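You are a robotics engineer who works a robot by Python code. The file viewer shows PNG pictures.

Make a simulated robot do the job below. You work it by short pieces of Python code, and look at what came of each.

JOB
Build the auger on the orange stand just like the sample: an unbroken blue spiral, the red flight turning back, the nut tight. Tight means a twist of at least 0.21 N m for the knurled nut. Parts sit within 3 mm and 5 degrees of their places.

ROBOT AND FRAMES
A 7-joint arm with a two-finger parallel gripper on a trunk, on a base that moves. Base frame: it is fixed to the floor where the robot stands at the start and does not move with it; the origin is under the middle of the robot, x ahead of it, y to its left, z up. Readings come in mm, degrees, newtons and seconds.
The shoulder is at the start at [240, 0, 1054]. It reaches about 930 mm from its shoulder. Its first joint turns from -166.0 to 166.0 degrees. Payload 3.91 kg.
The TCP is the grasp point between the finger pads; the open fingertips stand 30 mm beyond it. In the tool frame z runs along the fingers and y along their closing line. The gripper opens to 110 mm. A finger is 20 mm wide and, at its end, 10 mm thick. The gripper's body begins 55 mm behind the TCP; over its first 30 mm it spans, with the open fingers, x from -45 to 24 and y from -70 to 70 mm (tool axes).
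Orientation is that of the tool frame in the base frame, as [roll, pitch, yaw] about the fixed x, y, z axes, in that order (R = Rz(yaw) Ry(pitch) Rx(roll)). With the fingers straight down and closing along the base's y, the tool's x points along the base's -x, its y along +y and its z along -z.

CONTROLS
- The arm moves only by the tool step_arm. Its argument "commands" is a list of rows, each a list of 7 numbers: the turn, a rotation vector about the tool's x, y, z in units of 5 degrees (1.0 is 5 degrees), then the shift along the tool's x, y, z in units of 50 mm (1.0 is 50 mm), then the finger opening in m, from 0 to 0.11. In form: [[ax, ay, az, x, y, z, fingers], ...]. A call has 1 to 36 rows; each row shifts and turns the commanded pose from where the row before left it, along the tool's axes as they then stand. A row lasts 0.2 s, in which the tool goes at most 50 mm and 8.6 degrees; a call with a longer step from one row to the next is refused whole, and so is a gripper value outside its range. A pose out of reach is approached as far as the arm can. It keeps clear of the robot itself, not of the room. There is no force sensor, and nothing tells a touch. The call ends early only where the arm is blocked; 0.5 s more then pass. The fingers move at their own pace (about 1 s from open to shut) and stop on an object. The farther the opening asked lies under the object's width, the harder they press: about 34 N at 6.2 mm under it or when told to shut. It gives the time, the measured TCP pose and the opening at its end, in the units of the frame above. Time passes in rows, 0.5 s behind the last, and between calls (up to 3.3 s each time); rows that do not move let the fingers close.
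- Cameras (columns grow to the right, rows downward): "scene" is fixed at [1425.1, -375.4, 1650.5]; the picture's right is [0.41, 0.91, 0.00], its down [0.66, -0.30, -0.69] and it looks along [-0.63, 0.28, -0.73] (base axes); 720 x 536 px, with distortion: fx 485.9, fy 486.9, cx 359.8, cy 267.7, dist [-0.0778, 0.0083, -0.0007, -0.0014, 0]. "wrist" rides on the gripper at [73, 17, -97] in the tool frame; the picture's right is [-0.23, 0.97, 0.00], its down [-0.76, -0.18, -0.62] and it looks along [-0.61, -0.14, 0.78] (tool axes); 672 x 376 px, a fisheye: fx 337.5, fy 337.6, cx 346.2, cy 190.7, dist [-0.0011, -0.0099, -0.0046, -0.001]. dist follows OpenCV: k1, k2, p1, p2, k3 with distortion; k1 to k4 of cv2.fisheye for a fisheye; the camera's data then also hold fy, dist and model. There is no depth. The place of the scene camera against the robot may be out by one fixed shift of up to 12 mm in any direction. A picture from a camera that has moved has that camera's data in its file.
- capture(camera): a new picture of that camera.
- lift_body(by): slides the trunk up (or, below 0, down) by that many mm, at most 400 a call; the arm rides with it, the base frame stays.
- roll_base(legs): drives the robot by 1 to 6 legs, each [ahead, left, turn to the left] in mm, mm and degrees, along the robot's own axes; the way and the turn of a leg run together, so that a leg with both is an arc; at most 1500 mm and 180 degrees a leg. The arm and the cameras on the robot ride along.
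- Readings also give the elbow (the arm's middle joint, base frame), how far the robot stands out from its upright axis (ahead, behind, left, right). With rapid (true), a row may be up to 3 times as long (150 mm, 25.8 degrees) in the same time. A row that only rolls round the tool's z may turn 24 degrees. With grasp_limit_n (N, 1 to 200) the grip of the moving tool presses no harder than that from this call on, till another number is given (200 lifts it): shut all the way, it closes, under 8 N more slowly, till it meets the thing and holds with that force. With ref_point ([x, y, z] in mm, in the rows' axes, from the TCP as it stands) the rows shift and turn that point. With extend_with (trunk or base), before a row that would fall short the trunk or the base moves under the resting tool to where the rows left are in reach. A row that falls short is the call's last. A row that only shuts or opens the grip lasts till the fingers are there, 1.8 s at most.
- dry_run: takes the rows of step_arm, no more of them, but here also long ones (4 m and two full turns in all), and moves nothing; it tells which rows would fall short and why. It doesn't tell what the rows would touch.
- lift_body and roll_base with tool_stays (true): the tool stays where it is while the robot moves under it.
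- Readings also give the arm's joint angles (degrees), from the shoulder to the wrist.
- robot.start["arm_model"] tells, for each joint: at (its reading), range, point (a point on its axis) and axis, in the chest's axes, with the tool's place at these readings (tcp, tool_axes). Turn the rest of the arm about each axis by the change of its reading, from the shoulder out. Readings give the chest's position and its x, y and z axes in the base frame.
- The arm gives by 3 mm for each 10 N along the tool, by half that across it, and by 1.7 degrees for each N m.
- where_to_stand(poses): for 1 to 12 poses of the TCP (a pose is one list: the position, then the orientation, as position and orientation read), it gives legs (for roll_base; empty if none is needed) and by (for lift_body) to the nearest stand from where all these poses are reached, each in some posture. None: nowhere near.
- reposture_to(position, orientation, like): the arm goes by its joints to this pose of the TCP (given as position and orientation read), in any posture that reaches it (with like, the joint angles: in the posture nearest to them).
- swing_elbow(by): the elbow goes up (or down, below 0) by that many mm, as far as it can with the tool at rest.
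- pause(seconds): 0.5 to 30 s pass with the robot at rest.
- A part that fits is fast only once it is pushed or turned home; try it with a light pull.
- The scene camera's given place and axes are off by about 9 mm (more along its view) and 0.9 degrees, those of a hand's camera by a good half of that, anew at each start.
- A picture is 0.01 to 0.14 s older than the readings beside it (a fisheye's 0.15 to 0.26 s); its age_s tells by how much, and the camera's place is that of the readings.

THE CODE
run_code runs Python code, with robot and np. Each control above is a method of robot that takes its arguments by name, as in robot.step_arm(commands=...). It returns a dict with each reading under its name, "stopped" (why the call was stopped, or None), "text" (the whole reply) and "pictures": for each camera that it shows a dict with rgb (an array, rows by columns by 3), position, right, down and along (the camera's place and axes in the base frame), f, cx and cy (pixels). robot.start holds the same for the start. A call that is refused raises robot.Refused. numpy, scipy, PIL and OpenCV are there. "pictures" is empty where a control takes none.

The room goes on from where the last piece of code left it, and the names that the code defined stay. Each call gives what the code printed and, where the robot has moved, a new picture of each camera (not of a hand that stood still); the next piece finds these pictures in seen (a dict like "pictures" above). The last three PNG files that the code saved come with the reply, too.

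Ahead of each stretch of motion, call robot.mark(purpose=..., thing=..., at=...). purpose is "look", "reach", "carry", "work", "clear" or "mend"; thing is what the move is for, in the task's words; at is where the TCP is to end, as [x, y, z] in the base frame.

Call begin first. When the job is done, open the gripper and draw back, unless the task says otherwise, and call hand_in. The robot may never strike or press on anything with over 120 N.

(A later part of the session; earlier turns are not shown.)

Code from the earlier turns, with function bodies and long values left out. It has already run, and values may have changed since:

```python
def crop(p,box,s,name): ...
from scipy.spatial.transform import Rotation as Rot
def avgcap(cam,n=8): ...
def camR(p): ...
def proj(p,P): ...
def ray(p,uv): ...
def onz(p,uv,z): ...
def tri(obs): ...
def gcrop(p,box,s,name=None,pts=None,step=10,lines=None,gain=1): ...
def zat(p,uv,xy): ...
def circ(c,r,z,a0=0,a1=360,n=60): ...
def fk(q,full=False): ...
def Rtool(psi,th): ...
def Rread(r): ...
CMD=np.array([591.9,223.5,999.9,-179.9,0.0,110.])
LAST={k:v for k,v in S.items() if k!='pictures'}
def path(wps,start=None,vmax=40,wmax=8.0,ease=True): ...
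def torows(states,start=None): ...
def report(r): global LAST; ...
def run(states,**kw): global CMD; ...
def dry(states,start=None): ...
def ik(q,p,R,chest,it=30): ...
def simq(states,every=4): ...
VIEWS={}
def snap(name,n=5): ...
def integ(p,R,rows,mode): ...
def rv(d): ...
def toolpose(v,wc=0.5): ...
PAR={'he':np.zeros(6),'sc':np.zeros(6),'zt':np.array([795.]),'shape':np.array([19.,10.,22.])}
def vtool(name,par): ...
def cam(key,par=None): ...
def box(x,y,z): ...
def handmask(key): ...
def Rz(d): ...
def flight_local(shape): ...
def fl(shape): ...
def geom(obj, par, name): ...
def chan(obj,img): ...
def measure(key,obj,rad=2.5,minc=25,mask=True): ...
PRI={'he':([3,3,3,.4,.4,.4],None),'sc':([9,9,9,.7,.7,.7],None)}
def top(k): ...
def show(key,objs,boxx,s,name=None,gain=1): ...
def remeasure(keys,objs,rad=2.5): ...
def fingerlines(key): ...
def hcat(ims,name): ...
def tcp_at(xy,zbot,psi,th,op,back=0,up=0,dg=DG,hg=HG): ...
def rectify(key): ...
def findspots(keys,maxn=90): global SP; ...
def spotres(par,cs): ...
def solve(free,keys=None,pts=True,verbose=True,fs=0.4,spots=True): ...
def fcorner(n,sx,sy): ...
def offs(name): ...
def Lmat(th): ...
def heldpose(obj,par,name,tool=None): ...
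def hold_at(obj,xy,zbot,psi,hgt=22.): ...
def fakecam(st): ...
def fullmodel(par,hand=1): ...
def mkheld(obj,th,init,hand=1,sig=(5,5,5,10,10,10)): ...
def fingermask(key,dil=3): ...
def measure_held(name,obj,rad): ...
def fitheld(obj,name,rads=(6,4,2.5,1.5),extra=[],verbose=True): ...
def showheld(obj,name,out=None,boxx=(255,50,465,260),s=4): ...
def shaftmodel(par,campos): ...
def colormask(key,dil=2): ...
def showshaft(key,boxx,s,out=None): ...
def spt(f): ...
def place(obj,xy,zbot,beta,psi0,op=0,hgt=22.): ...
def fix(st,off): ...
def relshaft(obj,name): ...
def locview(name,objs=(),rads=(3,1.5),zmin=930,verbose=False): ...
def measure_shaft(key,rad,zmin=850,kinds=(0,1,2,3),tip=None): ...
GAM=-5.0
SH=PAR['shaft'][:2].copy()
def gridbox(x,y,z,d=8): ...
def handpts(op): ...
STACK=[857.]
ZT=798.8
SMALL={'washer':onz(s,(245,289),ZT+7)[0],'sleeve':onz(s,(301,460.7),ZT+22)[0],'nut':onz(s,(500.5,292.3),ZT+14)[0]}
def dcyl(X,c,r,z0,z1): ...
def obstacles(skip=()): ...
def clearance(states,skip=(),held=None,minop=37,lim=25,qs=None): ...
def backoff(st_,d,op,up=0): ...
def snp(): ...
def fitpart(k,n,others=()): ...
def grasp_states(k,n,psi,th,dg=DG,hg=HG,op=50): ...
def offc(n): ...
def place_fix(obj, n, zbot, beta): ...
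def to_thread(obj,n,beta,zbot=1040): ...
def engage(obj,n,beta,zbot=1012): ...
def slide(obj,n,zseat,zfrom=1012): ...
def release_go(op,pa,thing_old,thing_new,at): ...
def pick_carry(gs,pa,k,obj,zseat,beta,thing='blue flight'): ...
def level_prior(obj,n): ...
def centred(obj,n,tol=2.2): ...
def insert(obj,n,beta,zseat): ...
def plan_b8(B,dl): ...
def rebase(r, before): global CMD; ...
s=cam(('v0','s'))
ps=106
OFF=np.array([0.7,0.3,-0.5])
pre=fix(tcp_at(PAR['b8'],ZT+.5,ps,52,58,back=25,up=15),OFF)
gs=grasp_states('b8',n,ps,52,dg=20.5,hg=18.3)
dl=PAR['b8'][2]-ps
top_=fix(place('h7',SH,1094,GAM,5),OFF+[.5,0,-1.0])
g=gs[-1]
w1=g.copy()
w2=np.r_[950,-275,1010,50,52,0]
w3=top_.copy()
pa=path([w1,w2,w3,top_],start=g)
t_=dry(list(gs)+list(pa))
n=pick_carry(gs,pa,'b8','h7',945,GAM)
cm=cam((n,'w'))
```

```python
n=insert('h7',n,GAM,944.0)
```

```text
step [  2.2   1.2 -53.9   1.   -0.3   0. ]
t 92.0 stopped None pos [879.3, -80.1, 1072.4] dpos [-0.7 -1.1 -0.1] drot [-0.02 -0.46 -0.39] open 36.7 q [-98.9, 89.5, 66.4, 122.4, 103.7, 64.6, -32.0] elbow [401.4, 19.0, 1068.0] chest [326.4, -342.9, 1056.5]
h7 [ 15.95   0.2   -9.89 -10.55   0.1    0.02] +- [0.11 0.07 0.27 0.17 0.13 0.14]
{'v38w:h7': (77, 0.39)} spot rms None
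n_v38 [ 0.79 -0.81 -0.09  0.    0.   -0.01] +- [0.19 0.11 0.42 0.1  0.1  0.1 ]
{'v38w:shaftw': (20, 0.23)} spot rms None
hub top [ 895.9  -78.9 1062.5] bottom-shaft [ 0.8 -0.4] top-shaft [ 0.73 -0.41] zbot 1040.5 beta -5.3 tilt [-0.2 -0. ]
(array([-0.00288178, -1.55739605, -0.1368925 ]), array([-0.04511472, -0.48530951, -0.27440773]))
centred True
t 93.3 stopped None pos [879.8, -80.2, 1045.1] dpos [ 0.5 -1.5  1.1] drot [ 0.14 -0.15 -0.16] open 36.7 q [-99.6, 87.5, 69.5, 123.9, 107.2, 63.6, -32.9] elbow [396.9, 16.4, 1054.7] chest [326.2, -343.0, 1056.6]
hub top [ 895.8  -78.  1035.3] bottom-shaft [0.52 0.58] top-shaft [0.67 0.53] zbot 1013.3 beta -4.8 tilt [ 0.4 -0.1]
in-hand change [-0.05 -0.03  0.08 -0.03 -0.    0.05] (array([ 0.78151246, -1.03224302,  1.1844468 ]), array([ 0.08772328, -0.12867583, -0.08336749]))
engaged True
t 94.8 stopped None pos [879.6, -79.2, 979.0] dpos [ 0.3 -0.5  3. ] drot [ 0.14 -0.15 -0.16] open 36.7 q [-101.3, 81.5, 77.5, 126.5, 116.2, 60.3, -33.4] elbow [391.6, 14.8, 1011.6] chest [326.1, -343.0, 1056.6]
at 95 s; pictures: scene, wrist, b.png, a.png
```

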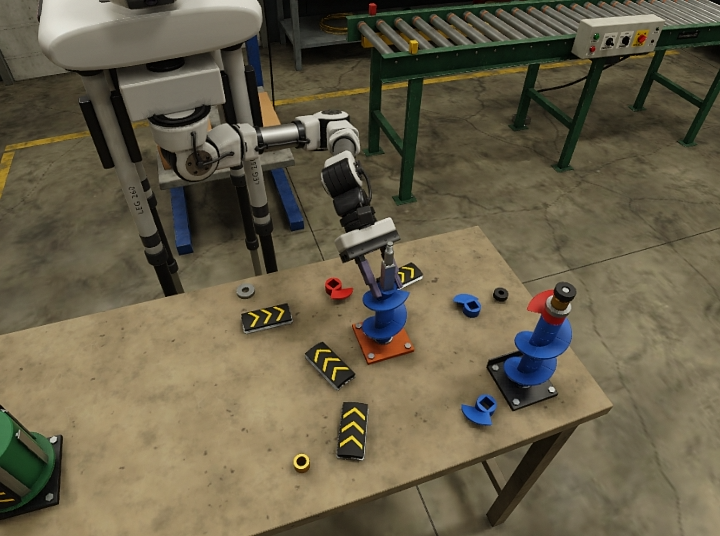

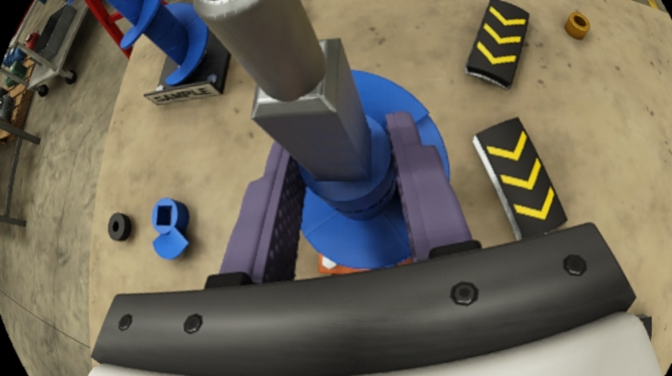

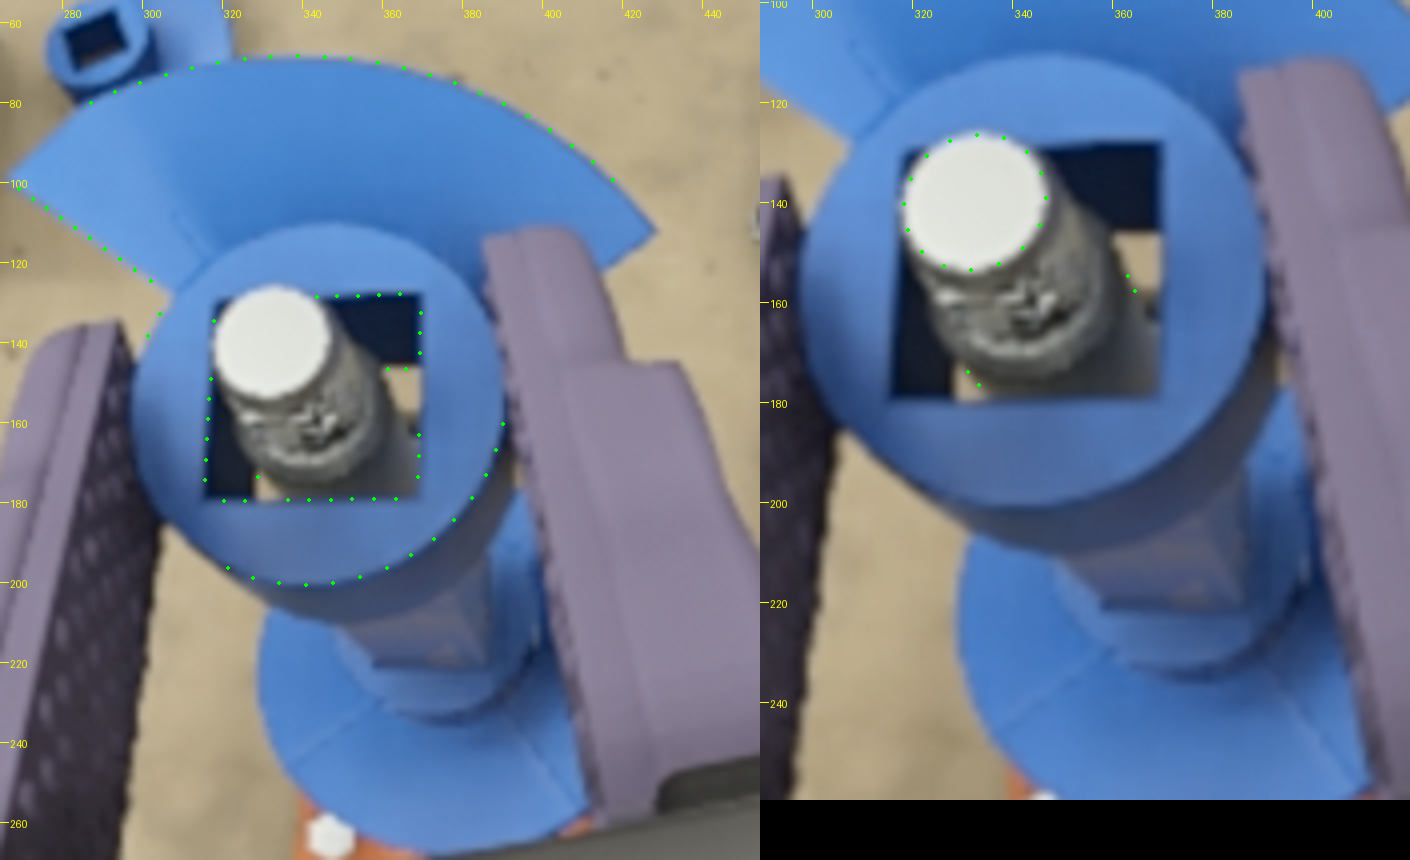

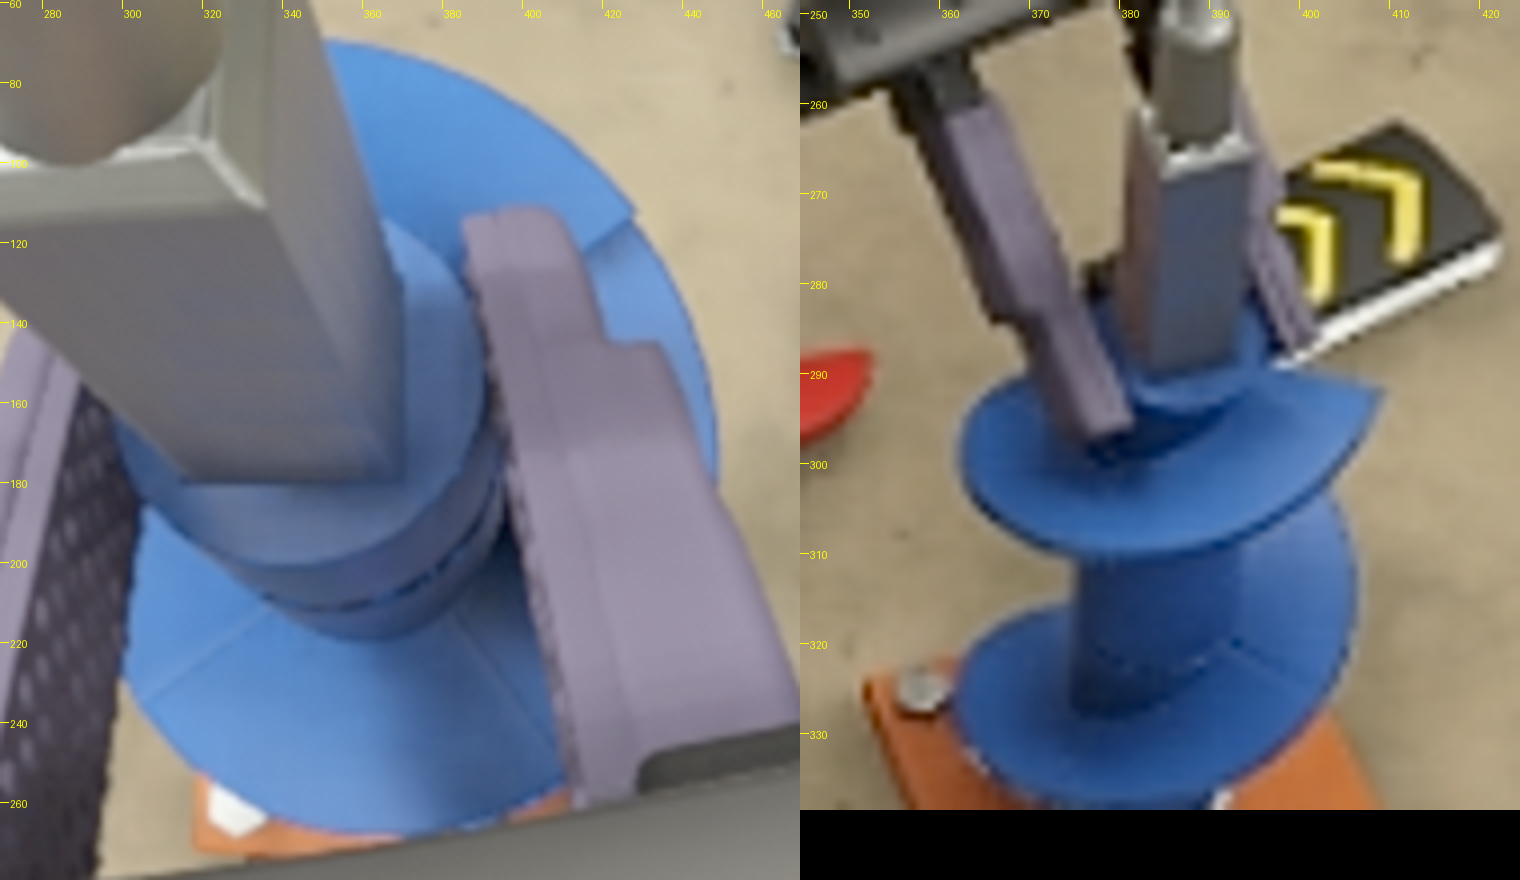

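```python
STACK[0]=967.
dn=CMD.copy(); dn[2]-=2.0; op=dn.copy(); op[5]=54
out=path([backoff(op,30,55,0),backoff(op,72,58,-8)],start=op); clearance(out)
def td(xy,ztop,psi,th,op,ov=12,up=0,back=0):
    # near-vertical grip: fingertips ov below the part's top
    R=Rtool(psi,th); p=np.array([xy[0],xy[1],ztop-ov/2+up])-(30-ov/2+back)*R[:,2]; return np.r_[p,psi,th,op]
def seq(B):
    st0=out[-1].copy(); st0[:3]+=B
    W=[tcp_at(PAR['b4'],ZT,19,55,50),tcp_at(SH,1094,-73,55,0),tcp_at(SH,967,-73,55,0),np.r_[1000,-30,1000,-72,20,50],td(PAR['b7'],821,-70,-8,50),td([1020,-30],1050,-120,-8,0),td(SH,1116,-180,-8,0),td(SH,1011,-180,-8,0),td(SH,1110,-180,-8,50),
       td(PAR['red'],821,-170,10,50),td([800,-100],1060,-90,10,0),td(SH,1116,-18,10,0),td(SH,1033,-18,10,0),td(SH,1110,-18,10,0),td(SMALL['washer'],806,-90,0,50),td(SH,1105,-60,0,0),td(SMALL['sleeve'],821,-40,10,50),td(SH,1116,-40,10,0),td(SMALL['nut'],813,60,0,50),td(SH,1105,100,0,0)]
    W=np.array(W); W[:,:3]-=B; return W
for B in [(17,253,0),(17,253,80),(20,290,80)]:
    W=seq(np.array(B,float)); print(B); print(robot.dry_run(commands=torows(np.vstack([out[-1:],W[:12]])))['text']); print(robot.dry_run(commands=torows(np.vstack([out[-1:],W[11:]])))['text'])
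```

```text
n 3 clear {('fing', 'shaft'): (11.8, 0), ('fing', 'tip'): (17.8, 0), ('fing', 'auger'): (-8.5, 0)} 
  qmin [-110.   82.   72.  128.  108.   61.  -33.] qmax [-103.   83.   76.  134.  115.   63.  -32.] qend [-110.   83.   72.  134.  108.   63.  -32.]
(17, 253, 0)
every row is in reach
every row is in reach
(17, 253, 80)
would fall short: row 2 (row 2: joint 5 at its end (1 is at the shoulder); short by 18.0 mm and 1.0 degrees; another posture of the arm reaches the last pose; with extend_with the robot looks for a place from which the rows are in reach)
every row is in reach
(20, 290, 80)
would fall short: row 2 (row 2: joint 5 at its end (1 is at the shoulder); short by 44.0 mm and 2.0 degrees; another posture of the arm reaches the last pose; with extend_with the robot looks for a place from which the rows are in reach)
every row is in reach
at 95 s; pictures: scene, wrist
```

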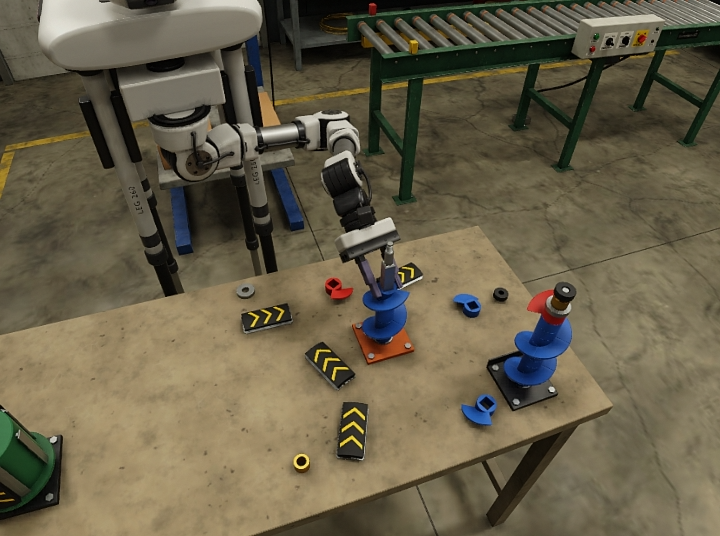

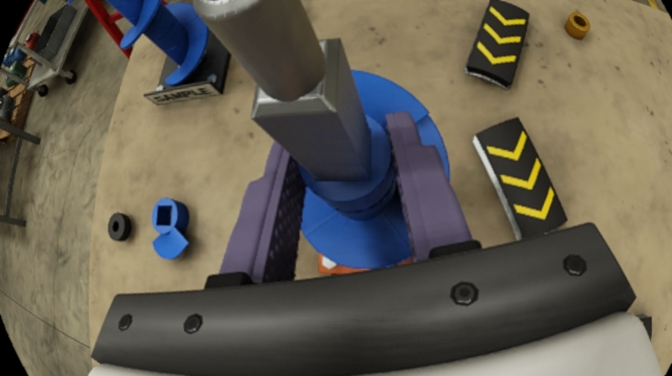

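```python
run([dn])
release_go(op,out,'blue flight','blue flight',tcp_at(PAR['b4'],ZT,19,55,0))
assert abs(LAST['position'][0]-CMD[0])<4
bef=dict(LAST); r=robot.roll_base(legs=[[17,253,0]]); rebase(r,bef)
n=snp(); gcrop(cam((n,'s')),(345,235,425,365),8,'a.png',gain=1.3)
```

```text
t 95.3 stopped None pos [879.1, -79.2, 977.2] dpos [-0.2 -0.5  3.2] drot [ 0.28 -0.34 -0.01] open 36.7 q [-101.4, 81.3, 77.6, 126.7, 116.7, 60.2, -33.6] elbow [386.3, 16.4, 1010.8] chest [326.1, -342.9, 1056.6]
t 96.2 stopped None pos [881.0, -78.1, 974.8] dpos [1.7 0.6 0.8] drot [ 0.3  -0.53  0.09] open 53.4 q [-101.3, 81.1, 77.9, 126.6, 117.0, 60.0, -33.6] elbow [386.7, 17.0, 1010.0] chest [326.3, -342.9, 1056.5]
t 97.3 stopped None pos [823.5, -80.7, 1011.2] dpos [0.3 3.7 0.4] drot [-0.1  -0.27  0.02] open 57.3 q [-109.6, 82.9, 72.4, 133.3, 108.6, 62.1, -31.8] elbow [335.2, 4.6, 1022.9] chest [324.7, -342.9, 1059.8]
t 99.9 stopped None pos [841.7, 168.8, 1013.4] dpos [-2.   3.6  2.6] drot [-0.22 -0.29 -0.03] open 57.3 q [-109.6, 83.0, 72.4, 133.3, 108.6, 62.1, -31.8] elbow [350.3, 259.0, 1025.3] chest [342.9, -90.3, 1060.1]
[ 186.  -343.     0.1] [205.1 -90.   -0.2]
at 100 s; pictures: scene, wrist, a.png
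```

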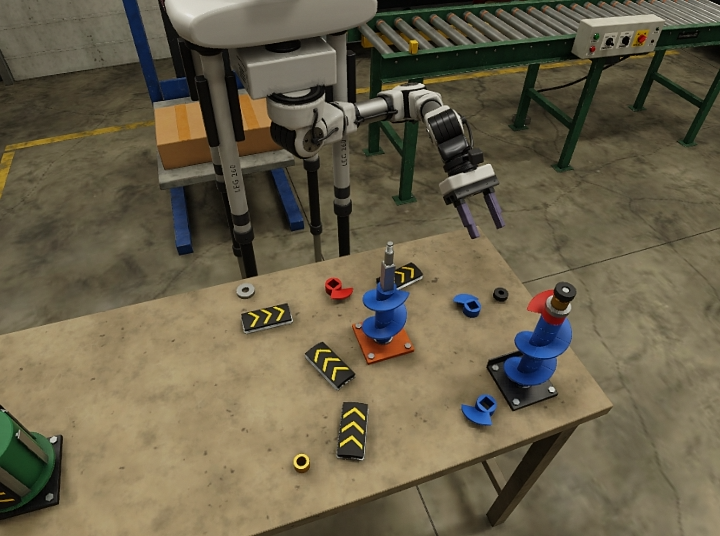

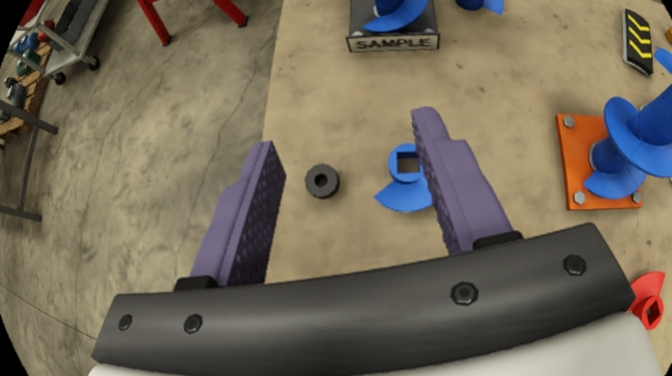

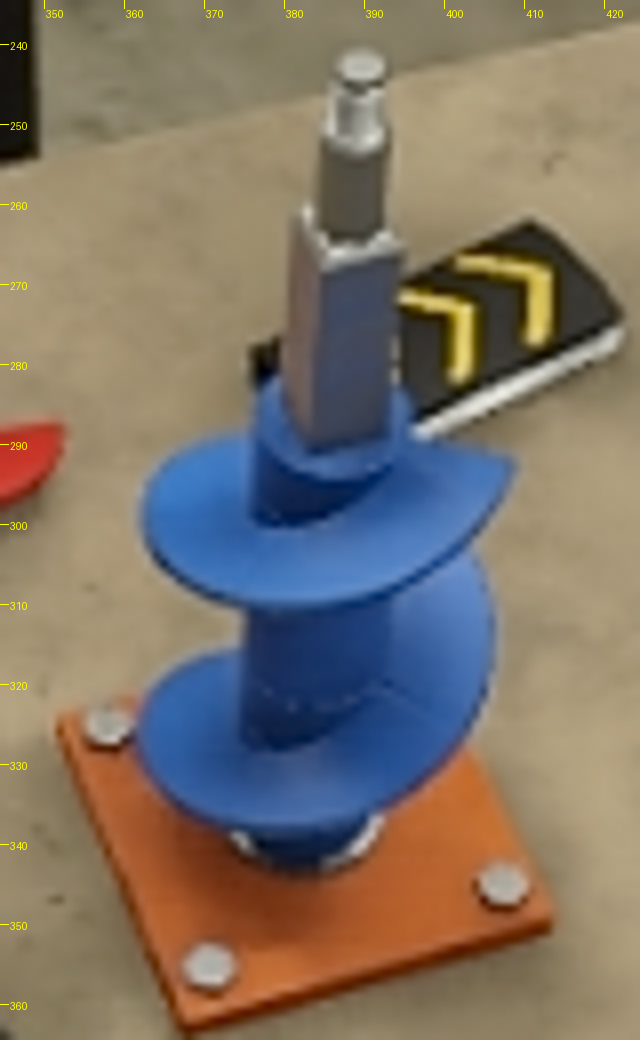

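```python
OFF=np.array([-1.0,2.0,0.5]); ps=18
pre=fix(tcp_at(PAR['b4'],ZT+.5,ps,55,58,back=25,up=17),OFF)
pa=path([pre],vmax=36); clearance(pa); t_=dry(pa); print(t_); assert t_=='every row is in reach'
run(pa); n=snp(); fitpart('b4',n); show((n,'w'),['b4'],(240,50,460,260),4,'a.png')
gs=grasp_states('b4',n,ps,55,hg=18.5); clearance(gs,skip=('b4',))
mkheld('h8',55,[16.4,.1,-8.5,PAR['b4'][2]-ps,0,0])
top_=fix(place('h8',SH,1094,GAM+90,-73),offs(n)[0]+[0,0,-1]); g=gs[-1]
w1=g.copy(); w1[2]+=45; w1[3]-=5; w2=np.r_[885,70,1020,-35,55,0]; w3=top_.copy(); w3[:3]+=[-3,45,0]; w3[3]+=8
pa=path([w1,w2,w3,top_],start=g); clearance(pa,skip=('b4',),held='h8'); print(dry(list(gs)+list(pa)))
```

```text
n 6 clear {('fing', 'b4'): (13.4, 5)} 
  qmin [-109.   67.   75.  135.  114.   62.  -55.] qmax [-104.   82.   97.  138.  155.   67.  -35.] qend [-104.   67.   97.  137.  155.   67.  -55.]
every row is in reach
t 101.5 stopped None pos [870.6, 130.3, 861.6] dpos [-2.2  3.6  2. ] drot [-0.11 -0.56 -0.01] open 57.3 q [-105.2, 65.9, 97.0, 137.4, 154.3, 66.4, -53.6] elbow [388.9, 234.1, 907.4] chest [342.6, -90.0, 1058.2]
b4 [906.2  138.99 177.2 ] +- [0.51 0.49 0.84]
{'v42w:b4': (46, 0.34)} spot rms None
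moved [-0.68 -1.1   0.15] offs [array([-2.18,  4.39,  1.68]), array([-0.08, -0.61,  0.05])]
n 7 clear {('fing', 'table'): (3.2, 6), ('arm', 'table'): (48.0, 3), ('body', 'table'): (22.5, 6)} 
  qmin [-104.   63.   98.  133.  155.   65.  -54.] qmax [-102.   65.  100.  137.  159.   67.  -54.] qend [-102.   63.  100.  133.  159.   65.  -54.]
n 14 clear {('fing', 'table'): (22.0, 0), ('held', 'table'): (17.1, 0), ('fing', 'tip'): (20.2, 12), ('held', 'tip'): (13.5, 12)} 
  qmin [-104.   66.   62.  108.   48.   43.  -53.] qmax [-75.  90.  97. 134. 154.  72.  37.] qend [-75.  90.  62. 108.  48.  72.  37.]
every row is in reach
at 102 s; pictures: scene, wrist, a.png
```

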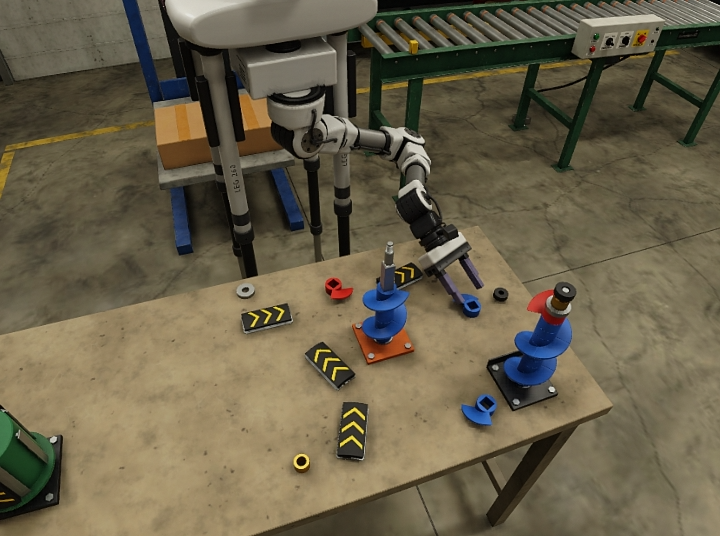

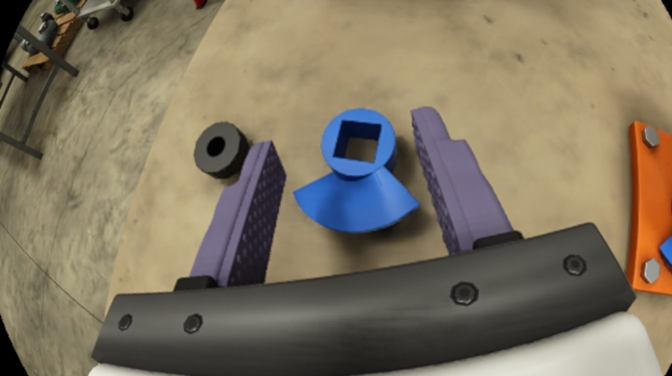

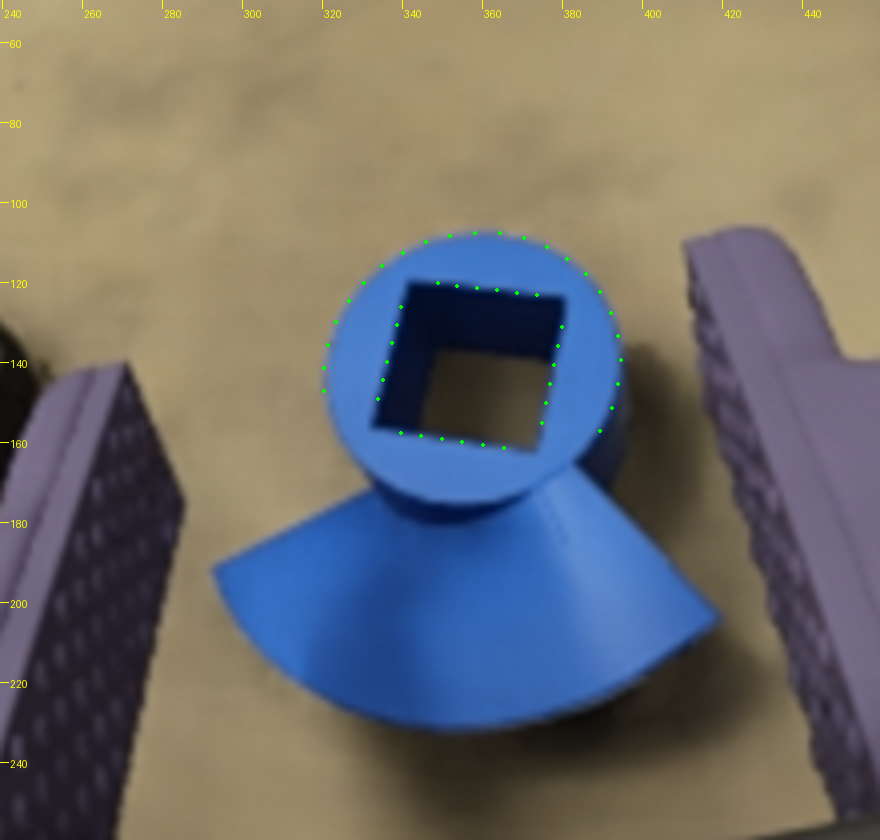

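```python
PENDR=[np.eye(3)]
def torows(states,start=None):
    a=CMD if start is None else start; rows=[]
    for i,b in enumerate(states):
        Ra,Rb=Rtool(a[3],a[4]),Rtool(b[3],b[4])
        if i==0 and start is None: Ra=PENDR[0]@Ra
        rows.append(list(np.degrees(Rot.from_matrix(Ra.T@Rb).as_rotvec())/5)+list(Ra.T@(b[:3]-a[:3])/50)+[float(np.clip(b[5]/1000,0,0.11))]); a=b
    return [[float(x) for x in r] for r in rows]
def run(states,**kw):
    global CMD
    states=np.array(states,float)
    for i in range(0,len(states),36):
        ss=states[i:i+36]; r=robot.step_arm(commands=torows(ss),**kw); CMD=ss[-1].copy(); PENDR[0]=np.eye(3); report(r)
        if r['stopped']: print(r['text']); break
    return r
def resync(n,rot):
    global CMD
    o=offs(n)[0]; CMD=CMD.copy(); CMD[:3]+=o; VIEWS[n]['cmd']=CMD.copy(); PENDR[0]=rv(rot)
resync(n,[0,-0.38,0])
gs=grasp_states('b4',n,ps+1,55,hg=18.5); clearance(gs,skip=('b4',))
mkheld('h8',55,[16.4,.1,-8.5,PAR['b4'][2]-ps-1,0,0])
top_=place('h8',SH,1095,GAM+90,-73); g=gs[-1]
w1=g.copy(); w1[2]+=45; w1[3]-=5; w3=top_.copy(); w3[:3]+=[-3,45,0]; w3[3]+=8
pa=path([w1,w2,w3,top_],start=g); t_=dry(list(gs)+list(pa)); print(t_); assert t_=='every row is in reach'
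n=pick_carry(gs,pa,'b4','h8',967,GAM+90)
```

```text
n 7 clear {('fing', 'table'): (4.9, 6), ('arm', 'table'): (48.2, 6), ('body', 'table'): (24.1, 3)} 
  qmin [-105.   63.   97.  133.  155.   65.  -55.] qmax [-102.   66.  100.  137.  159.   67.  -54.] qend [-102.   63.  100.  133.  159.   65.  -54.]
every row is in reach
t 103.8 stopped None pos [890.3, 131.9, 828.4] dpos [-0.4 -1.8 -0.7] drot [-0.17  0.15  0.04] open 36.5 q [-102.5, 63.0, 99.5, 132.6, 158.6, 65.4, -54.0] elbow [405.9, 228.6, 891.1] chest [342.6, -90.0, 1058.2]
h8 [ 16.86   0.21  -8.33 157.95   0.24  -1.19] +- [0.16 0.07 0.36 0.2  0.31 0.3 ]
{'v43w:h8': (76, 0.3)} spot rms None
t 107.1 stopped None pos [890.7, -63.9, 1124.7] dpos [ 0.4 -1.  -0.8] drot [-0.15  0.13  0.26] open 36.5 q [-74.8, 88.1, 60.5, 108.5, 50.1, 72.8, 34.2] elbow [566.8, 249.3, 1063.7] chest [342.0, -90.6, 1061.3]
h8 [ 16.59   0.12  -8.16 157.51   0.58  -1.48] +- [0.19 0.08 0.39 0.25 0.3  0.31]
{'v44w:h8': (71, 0.39)} spot rms None
hub top [ 896.6  -80.  1116.3] bottom-shaft [ 1.78 -2.02] top-shaft [ 1.47 -1.49] zbot 1094.3 beta 84.5 tilt [-0.8  1.4]
in-hand change [-0.27 -0.08  0.17 -0.44  0.34 -0.3 ] (array([ 1.34967569, -1.32023875, -1.04139249]), array([-0.11557213,  0.16726615,  0.23497511]))
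at 107 s; pictures: scene, wrist, a.png
```

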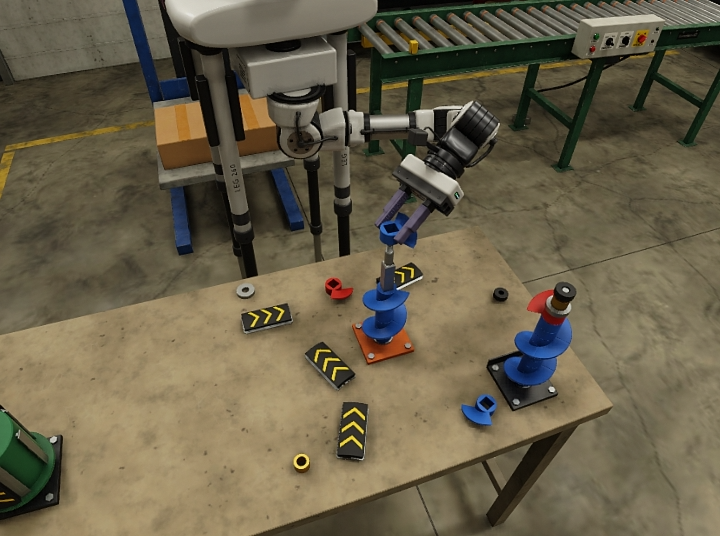

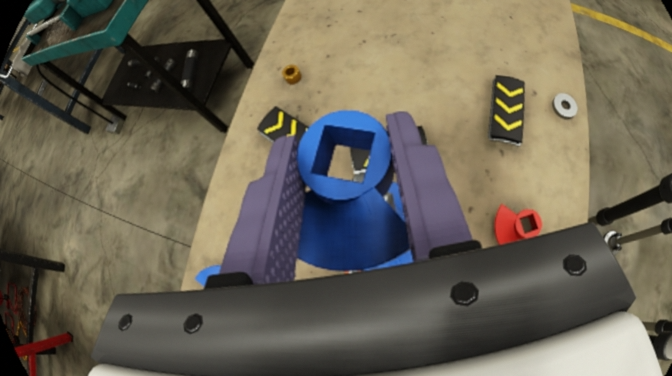

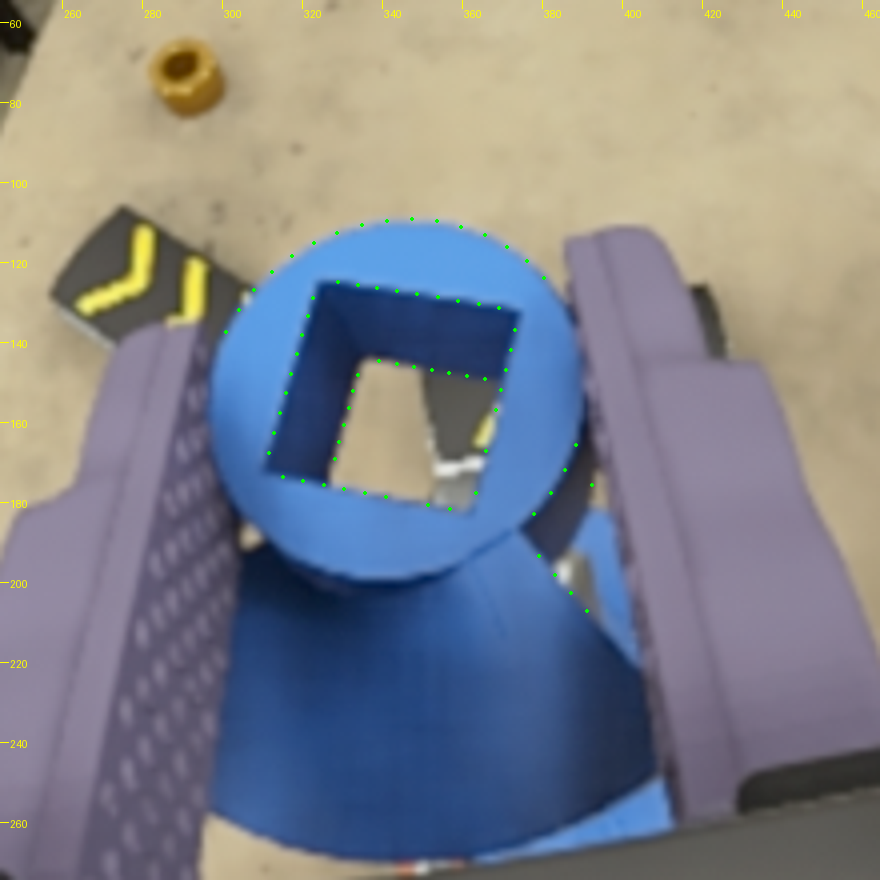

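```python
level_prior('h8',n); n=insert('h8',n,GAM+90,966.0)
```

```text
h8 [ 16.53   0.08  -7.66 157.4    0.07  -0.17] +- [0.19 0.07 0.38 0.26 0.14 0.14]
{'v44w:h8': (67, 0.5)} spot rms None
step [ -1.6   1.4 -54.8   0.6  -0.2   0. ]
t 108.4 stopped None pos [888.0, -61.7, 1070.5] dpos [-0.7 -0.2 -0.2] drot [-0.35  0.01  0.18] open 36.5 q [-77.5, 82.9, 65.4, 113.0, 54.6, 70.2, 36.0] elbow [551.5, 254.4, 1031.1] chest [342.1, -90.6, 1061.3]
h8 [ 16.19  -0.    -7.1  157.68   0.    -0.01] +- [0.19 0.08 0.39 0.36 0.15 0.15]
{'v45w:h8': (46, 0.41)} spot rms None
n_v45 [ 0.66 -0.13  0.26  0.   -0.    0.01] +- [0.24 0.3  0.48 0.1  0.1  0.1 ]
{'v45w:shaftw': (7, 0.73)} spot rms None
hub top [ 893.9  -77.4 1062.9] bottom-shaft [-1.3  1.1] top-shaft [-1.27  1.15] zbot 1040.9 beta 85.3 tilt [0.1 0.1]
(array([ 0.27910478, -0.42505317, -0.81508256]), array([-0.33353056,  0.03551824,  0.23189828]))
centred False
at 108 s; pictures: scene, wrist, b.png
```

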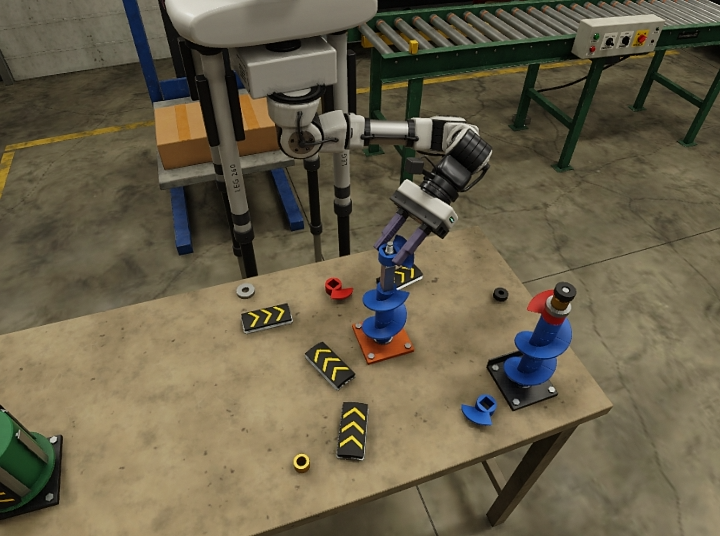

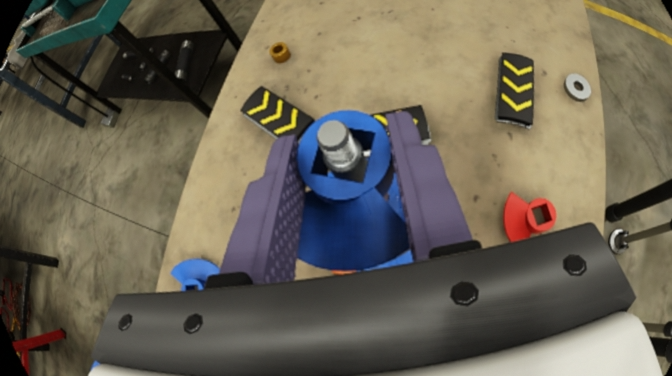

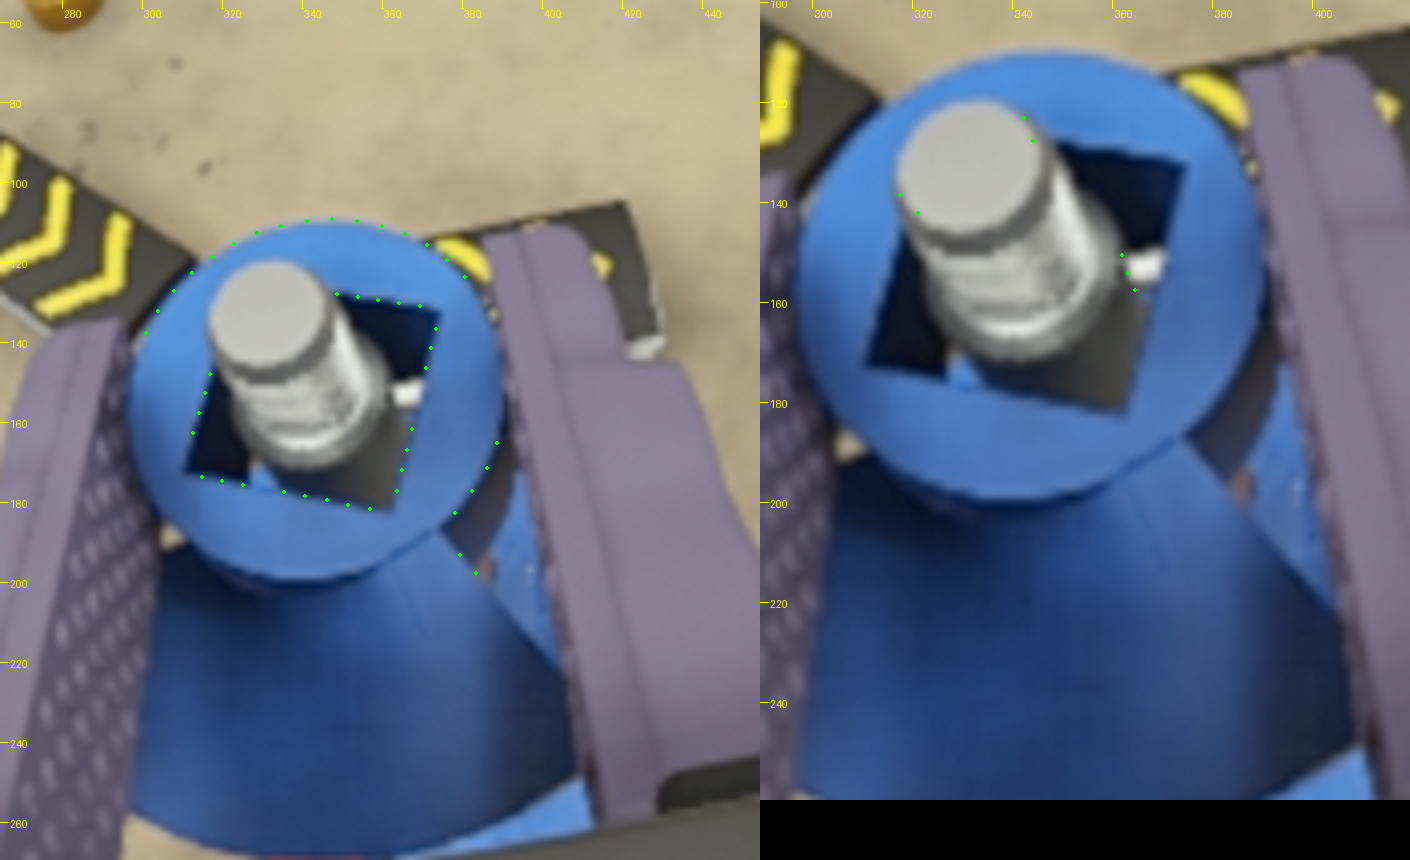

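```python
def seed_tip(n,uv):
    cm=cam((n,'w')); X=onz(cm,uv,PAR['sdim'][4])[0]; d=PAR['n_'+n].copy(); d[:2]+=SH-X[:2]; PAR['n_'+n]=d
seed_tip(n,(331.9,133.1)); locview(n,rads=(2,1.5),verbose=True); relshaft('h8',n); print(centred('h8',n))
showshaft((n,'w'),(290,100,420,200),6,'b.png')
if centred('h8',n):
    n,ok=engage('h8',n,GAM+90); print('engaged',ok)
    if ok: n=slide('h8',n,966.0)
```

```text
n_v45 [ 1.1  -0.61  0.64 -0.    0.    0.01] +- [0.14 0.19 0.41 0.1  0.1  0.1 ]
{'v45w:shaftw': (18, 0.14)} spot rms None
hub top [ 894.3  -77.9 1063.2] bottom-shaft [-0.87  0.62] top-shaft [-0.83  0.67] zbot 1041.2 beta 85.3 tilt [0.1 0.1]
True
t 109.8 stopped None pos [890.2, -62.2, 1041.3] dpos [ 0.6 -0.  -0.2] drot [-0.34  0.01 -0.05] open 36.5 q [-78.0, 80.3, 68.1, 114.0, 56.7, 69.6, 37.9] elbow [547.8, 251.6, 1015.2] chest [342.2, -90.7, 1061.3]
hub top [ 895.3  -78.6 1034.7] bottom-shaft [ 0.13 -0.1 ] top-shaft [ 0.18 -0.07] zbot 1012.7 beta 84.7 tilt [0.1 0.1]
in-hand change [-0.14 -0.01  0.2  -0.04 -0.02  0.  ] (array([ 1.04438654, -1.0675697 ,  0.04709149]), array([-0.38123433,  0.01916246, -0.05448226]))
engaged True
t 111.1 stopped None pos [890.9, -61.8, 997.1] dpos [1.3 0.4 1.6] drot [-0.46  0.04  0.07] open 36.5 q [-79.6, 76.4, 72.7, 115.4, 60.5, 68.0, 40.4] elbow [537.5, 249.8, 987.2] chest [341.8, -90.7, 1061.4]
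at 111 s; pictures: scene, wrist, b.png, a.png
```

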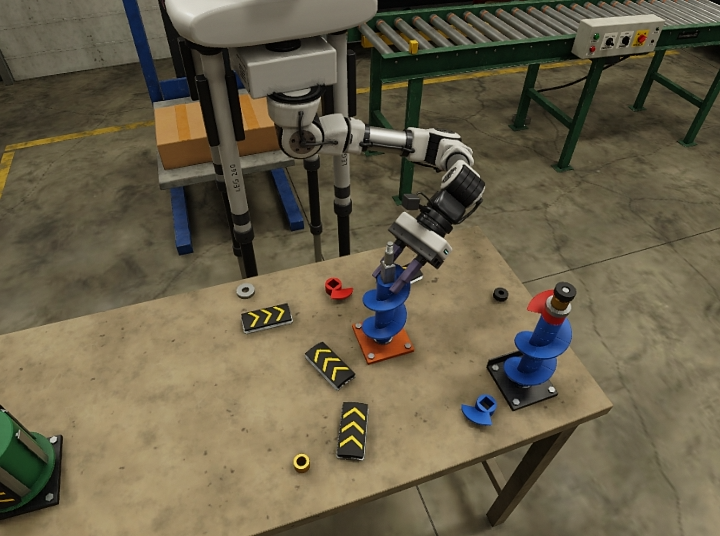

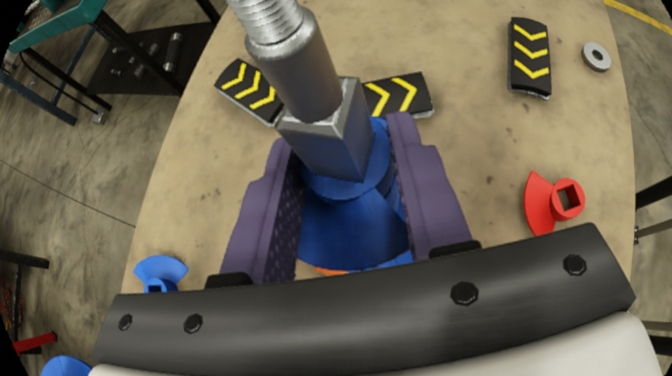

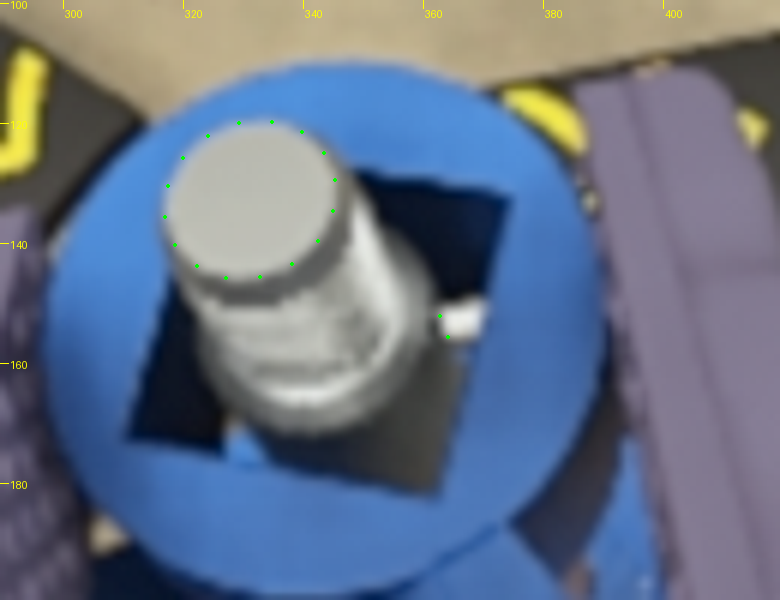

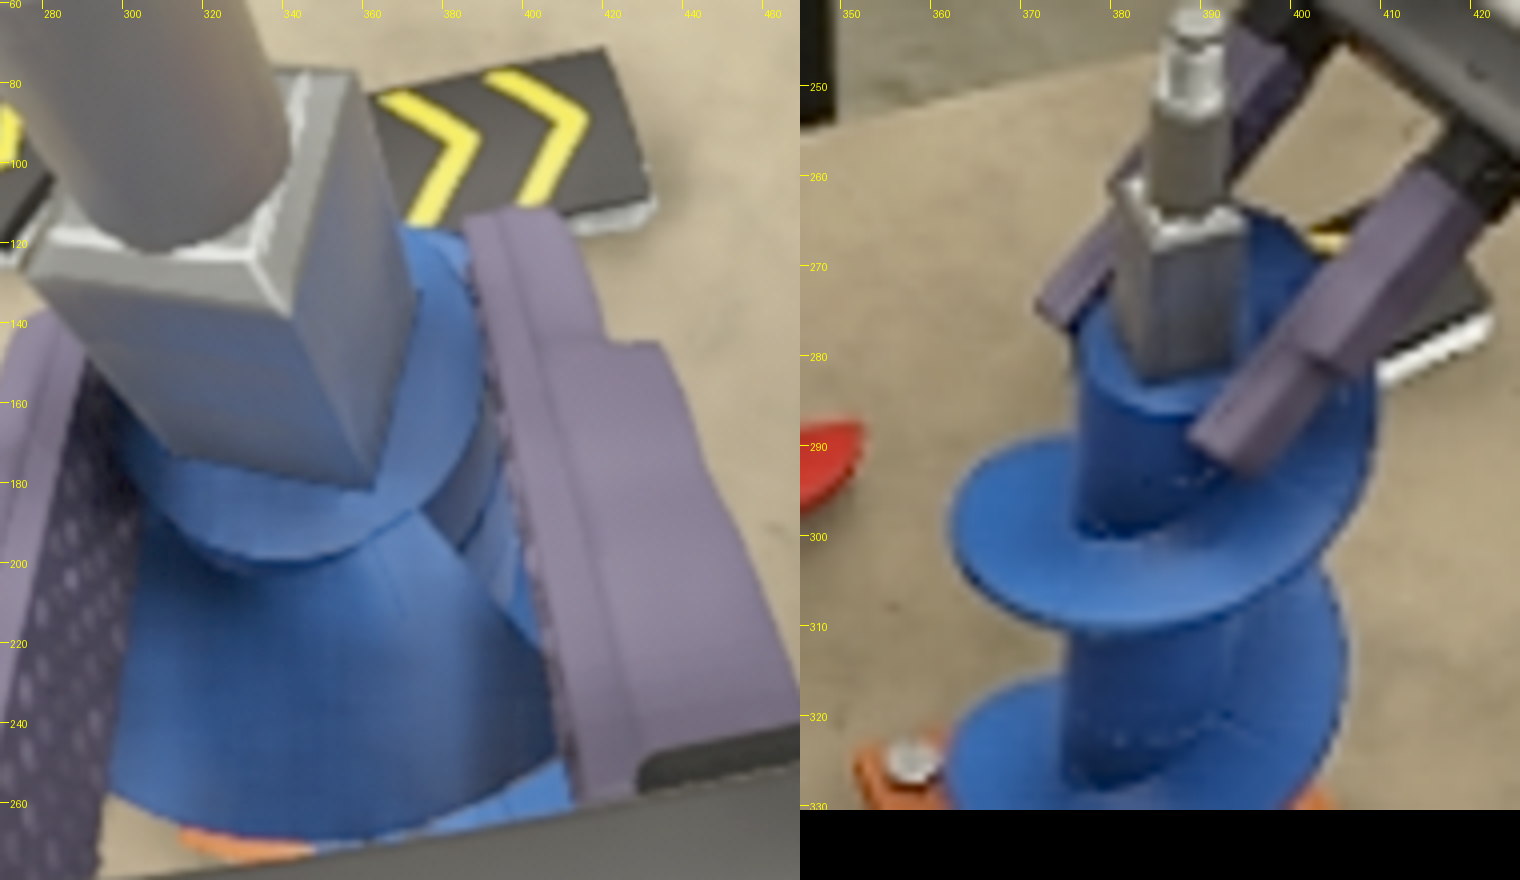

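```python
gcrop(cam((n,'w')),(215,0,335,80),11,'a.png',gain=0.8); NTHREAD=n
STACK[0]=989.
op=CMD.copy(); op[5]=54
def armpts(q,ch): 
    pts=fk(q,True)[2]+ch; return pts
pre=td(PAR['b7'],820.6,-68,-8,56,up=28)
pa=path([backoff(op,28,55,2),backoff(op,55,56,5),np.r_[960,0,1030,-72,35,56],np.r_[1075,5,950,-70,5,56],np.r_[1122,18,900,-68,-8,56],pre],start=op)
gq=td(PAR['b7'],820.6,-68,-8,50)
clearance(list(pa)+[gq],lim=35); print(dry(list(pa)+[gq])); simq(list(pa)+[gq],2)
```

```text
n 13 clear {('fing', 'shaft'): (12.9, 0), ('fing', 'tip'): (18.9, 0), ('fing', 'auger'): (-7.1, 0), ('body', 'sample'): (23.7, 12), ('fing', 'b7'): (-7.7, 12), ('arm', 'tip'): (52.9, 10), ('arm', 'sample'): (39.7, 12), ('fing', 'samplebase'): (21.6, 12), ('arm', 'shaft'): (52.7, 12), ('fing', 'table'): (8.5, 12), ('arm', 'auger'): (49.6, 12)} 
  qmin [-83.  77.  68.  40.  55.  70.  41.] qmax [-27. 100. 102. 115.  86.  94.  56.] qend [-27.  93. 102.  40.  86.  89.  56.]
every row is in reach
0 [ 885.  -48. 1007.  -73.   55.   55.] [-81.  77.  71. 115.  59.  70.  41.] elbow [531. 253. 992.]
2 [ 907.   -6. 1032.  -73.   48.   56.] [-78.  84.  69. 106.  57.  77.  43.] elbow [ 547.  254. 1035.]
4 [ 971.    1. 1028.  -72.   32.   56.] [-67.  94.  73.  92.  62.  83.  44.] elbow [ 613.  226. 1097.]
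6 [1030.    3.  992.  -71.   17.   56.] [-55.  99.  82.  79.  70.  87.  45.] elbow [ 675.  178. 1125.]
8 [1086.    6.  941.  -70.    2.   56.] [-40. 100.  93.  61.  78.  91.  48.] elbow [ 736.  110. 1124.]
10 [1124.   23.  885.  -68.   -8.   56.] [-27.  96. 101.  41.  84.  92.  55.] elbow [ 776.   43. 1094.]
12 [1125.   29.  838.  -68.   -8.   50.] [-27.  93. 102.  40.  86.  89.  56.] elbow [ 778.   43. 1070.]
at 111 s; pictures: scene, wrist, a.png
```

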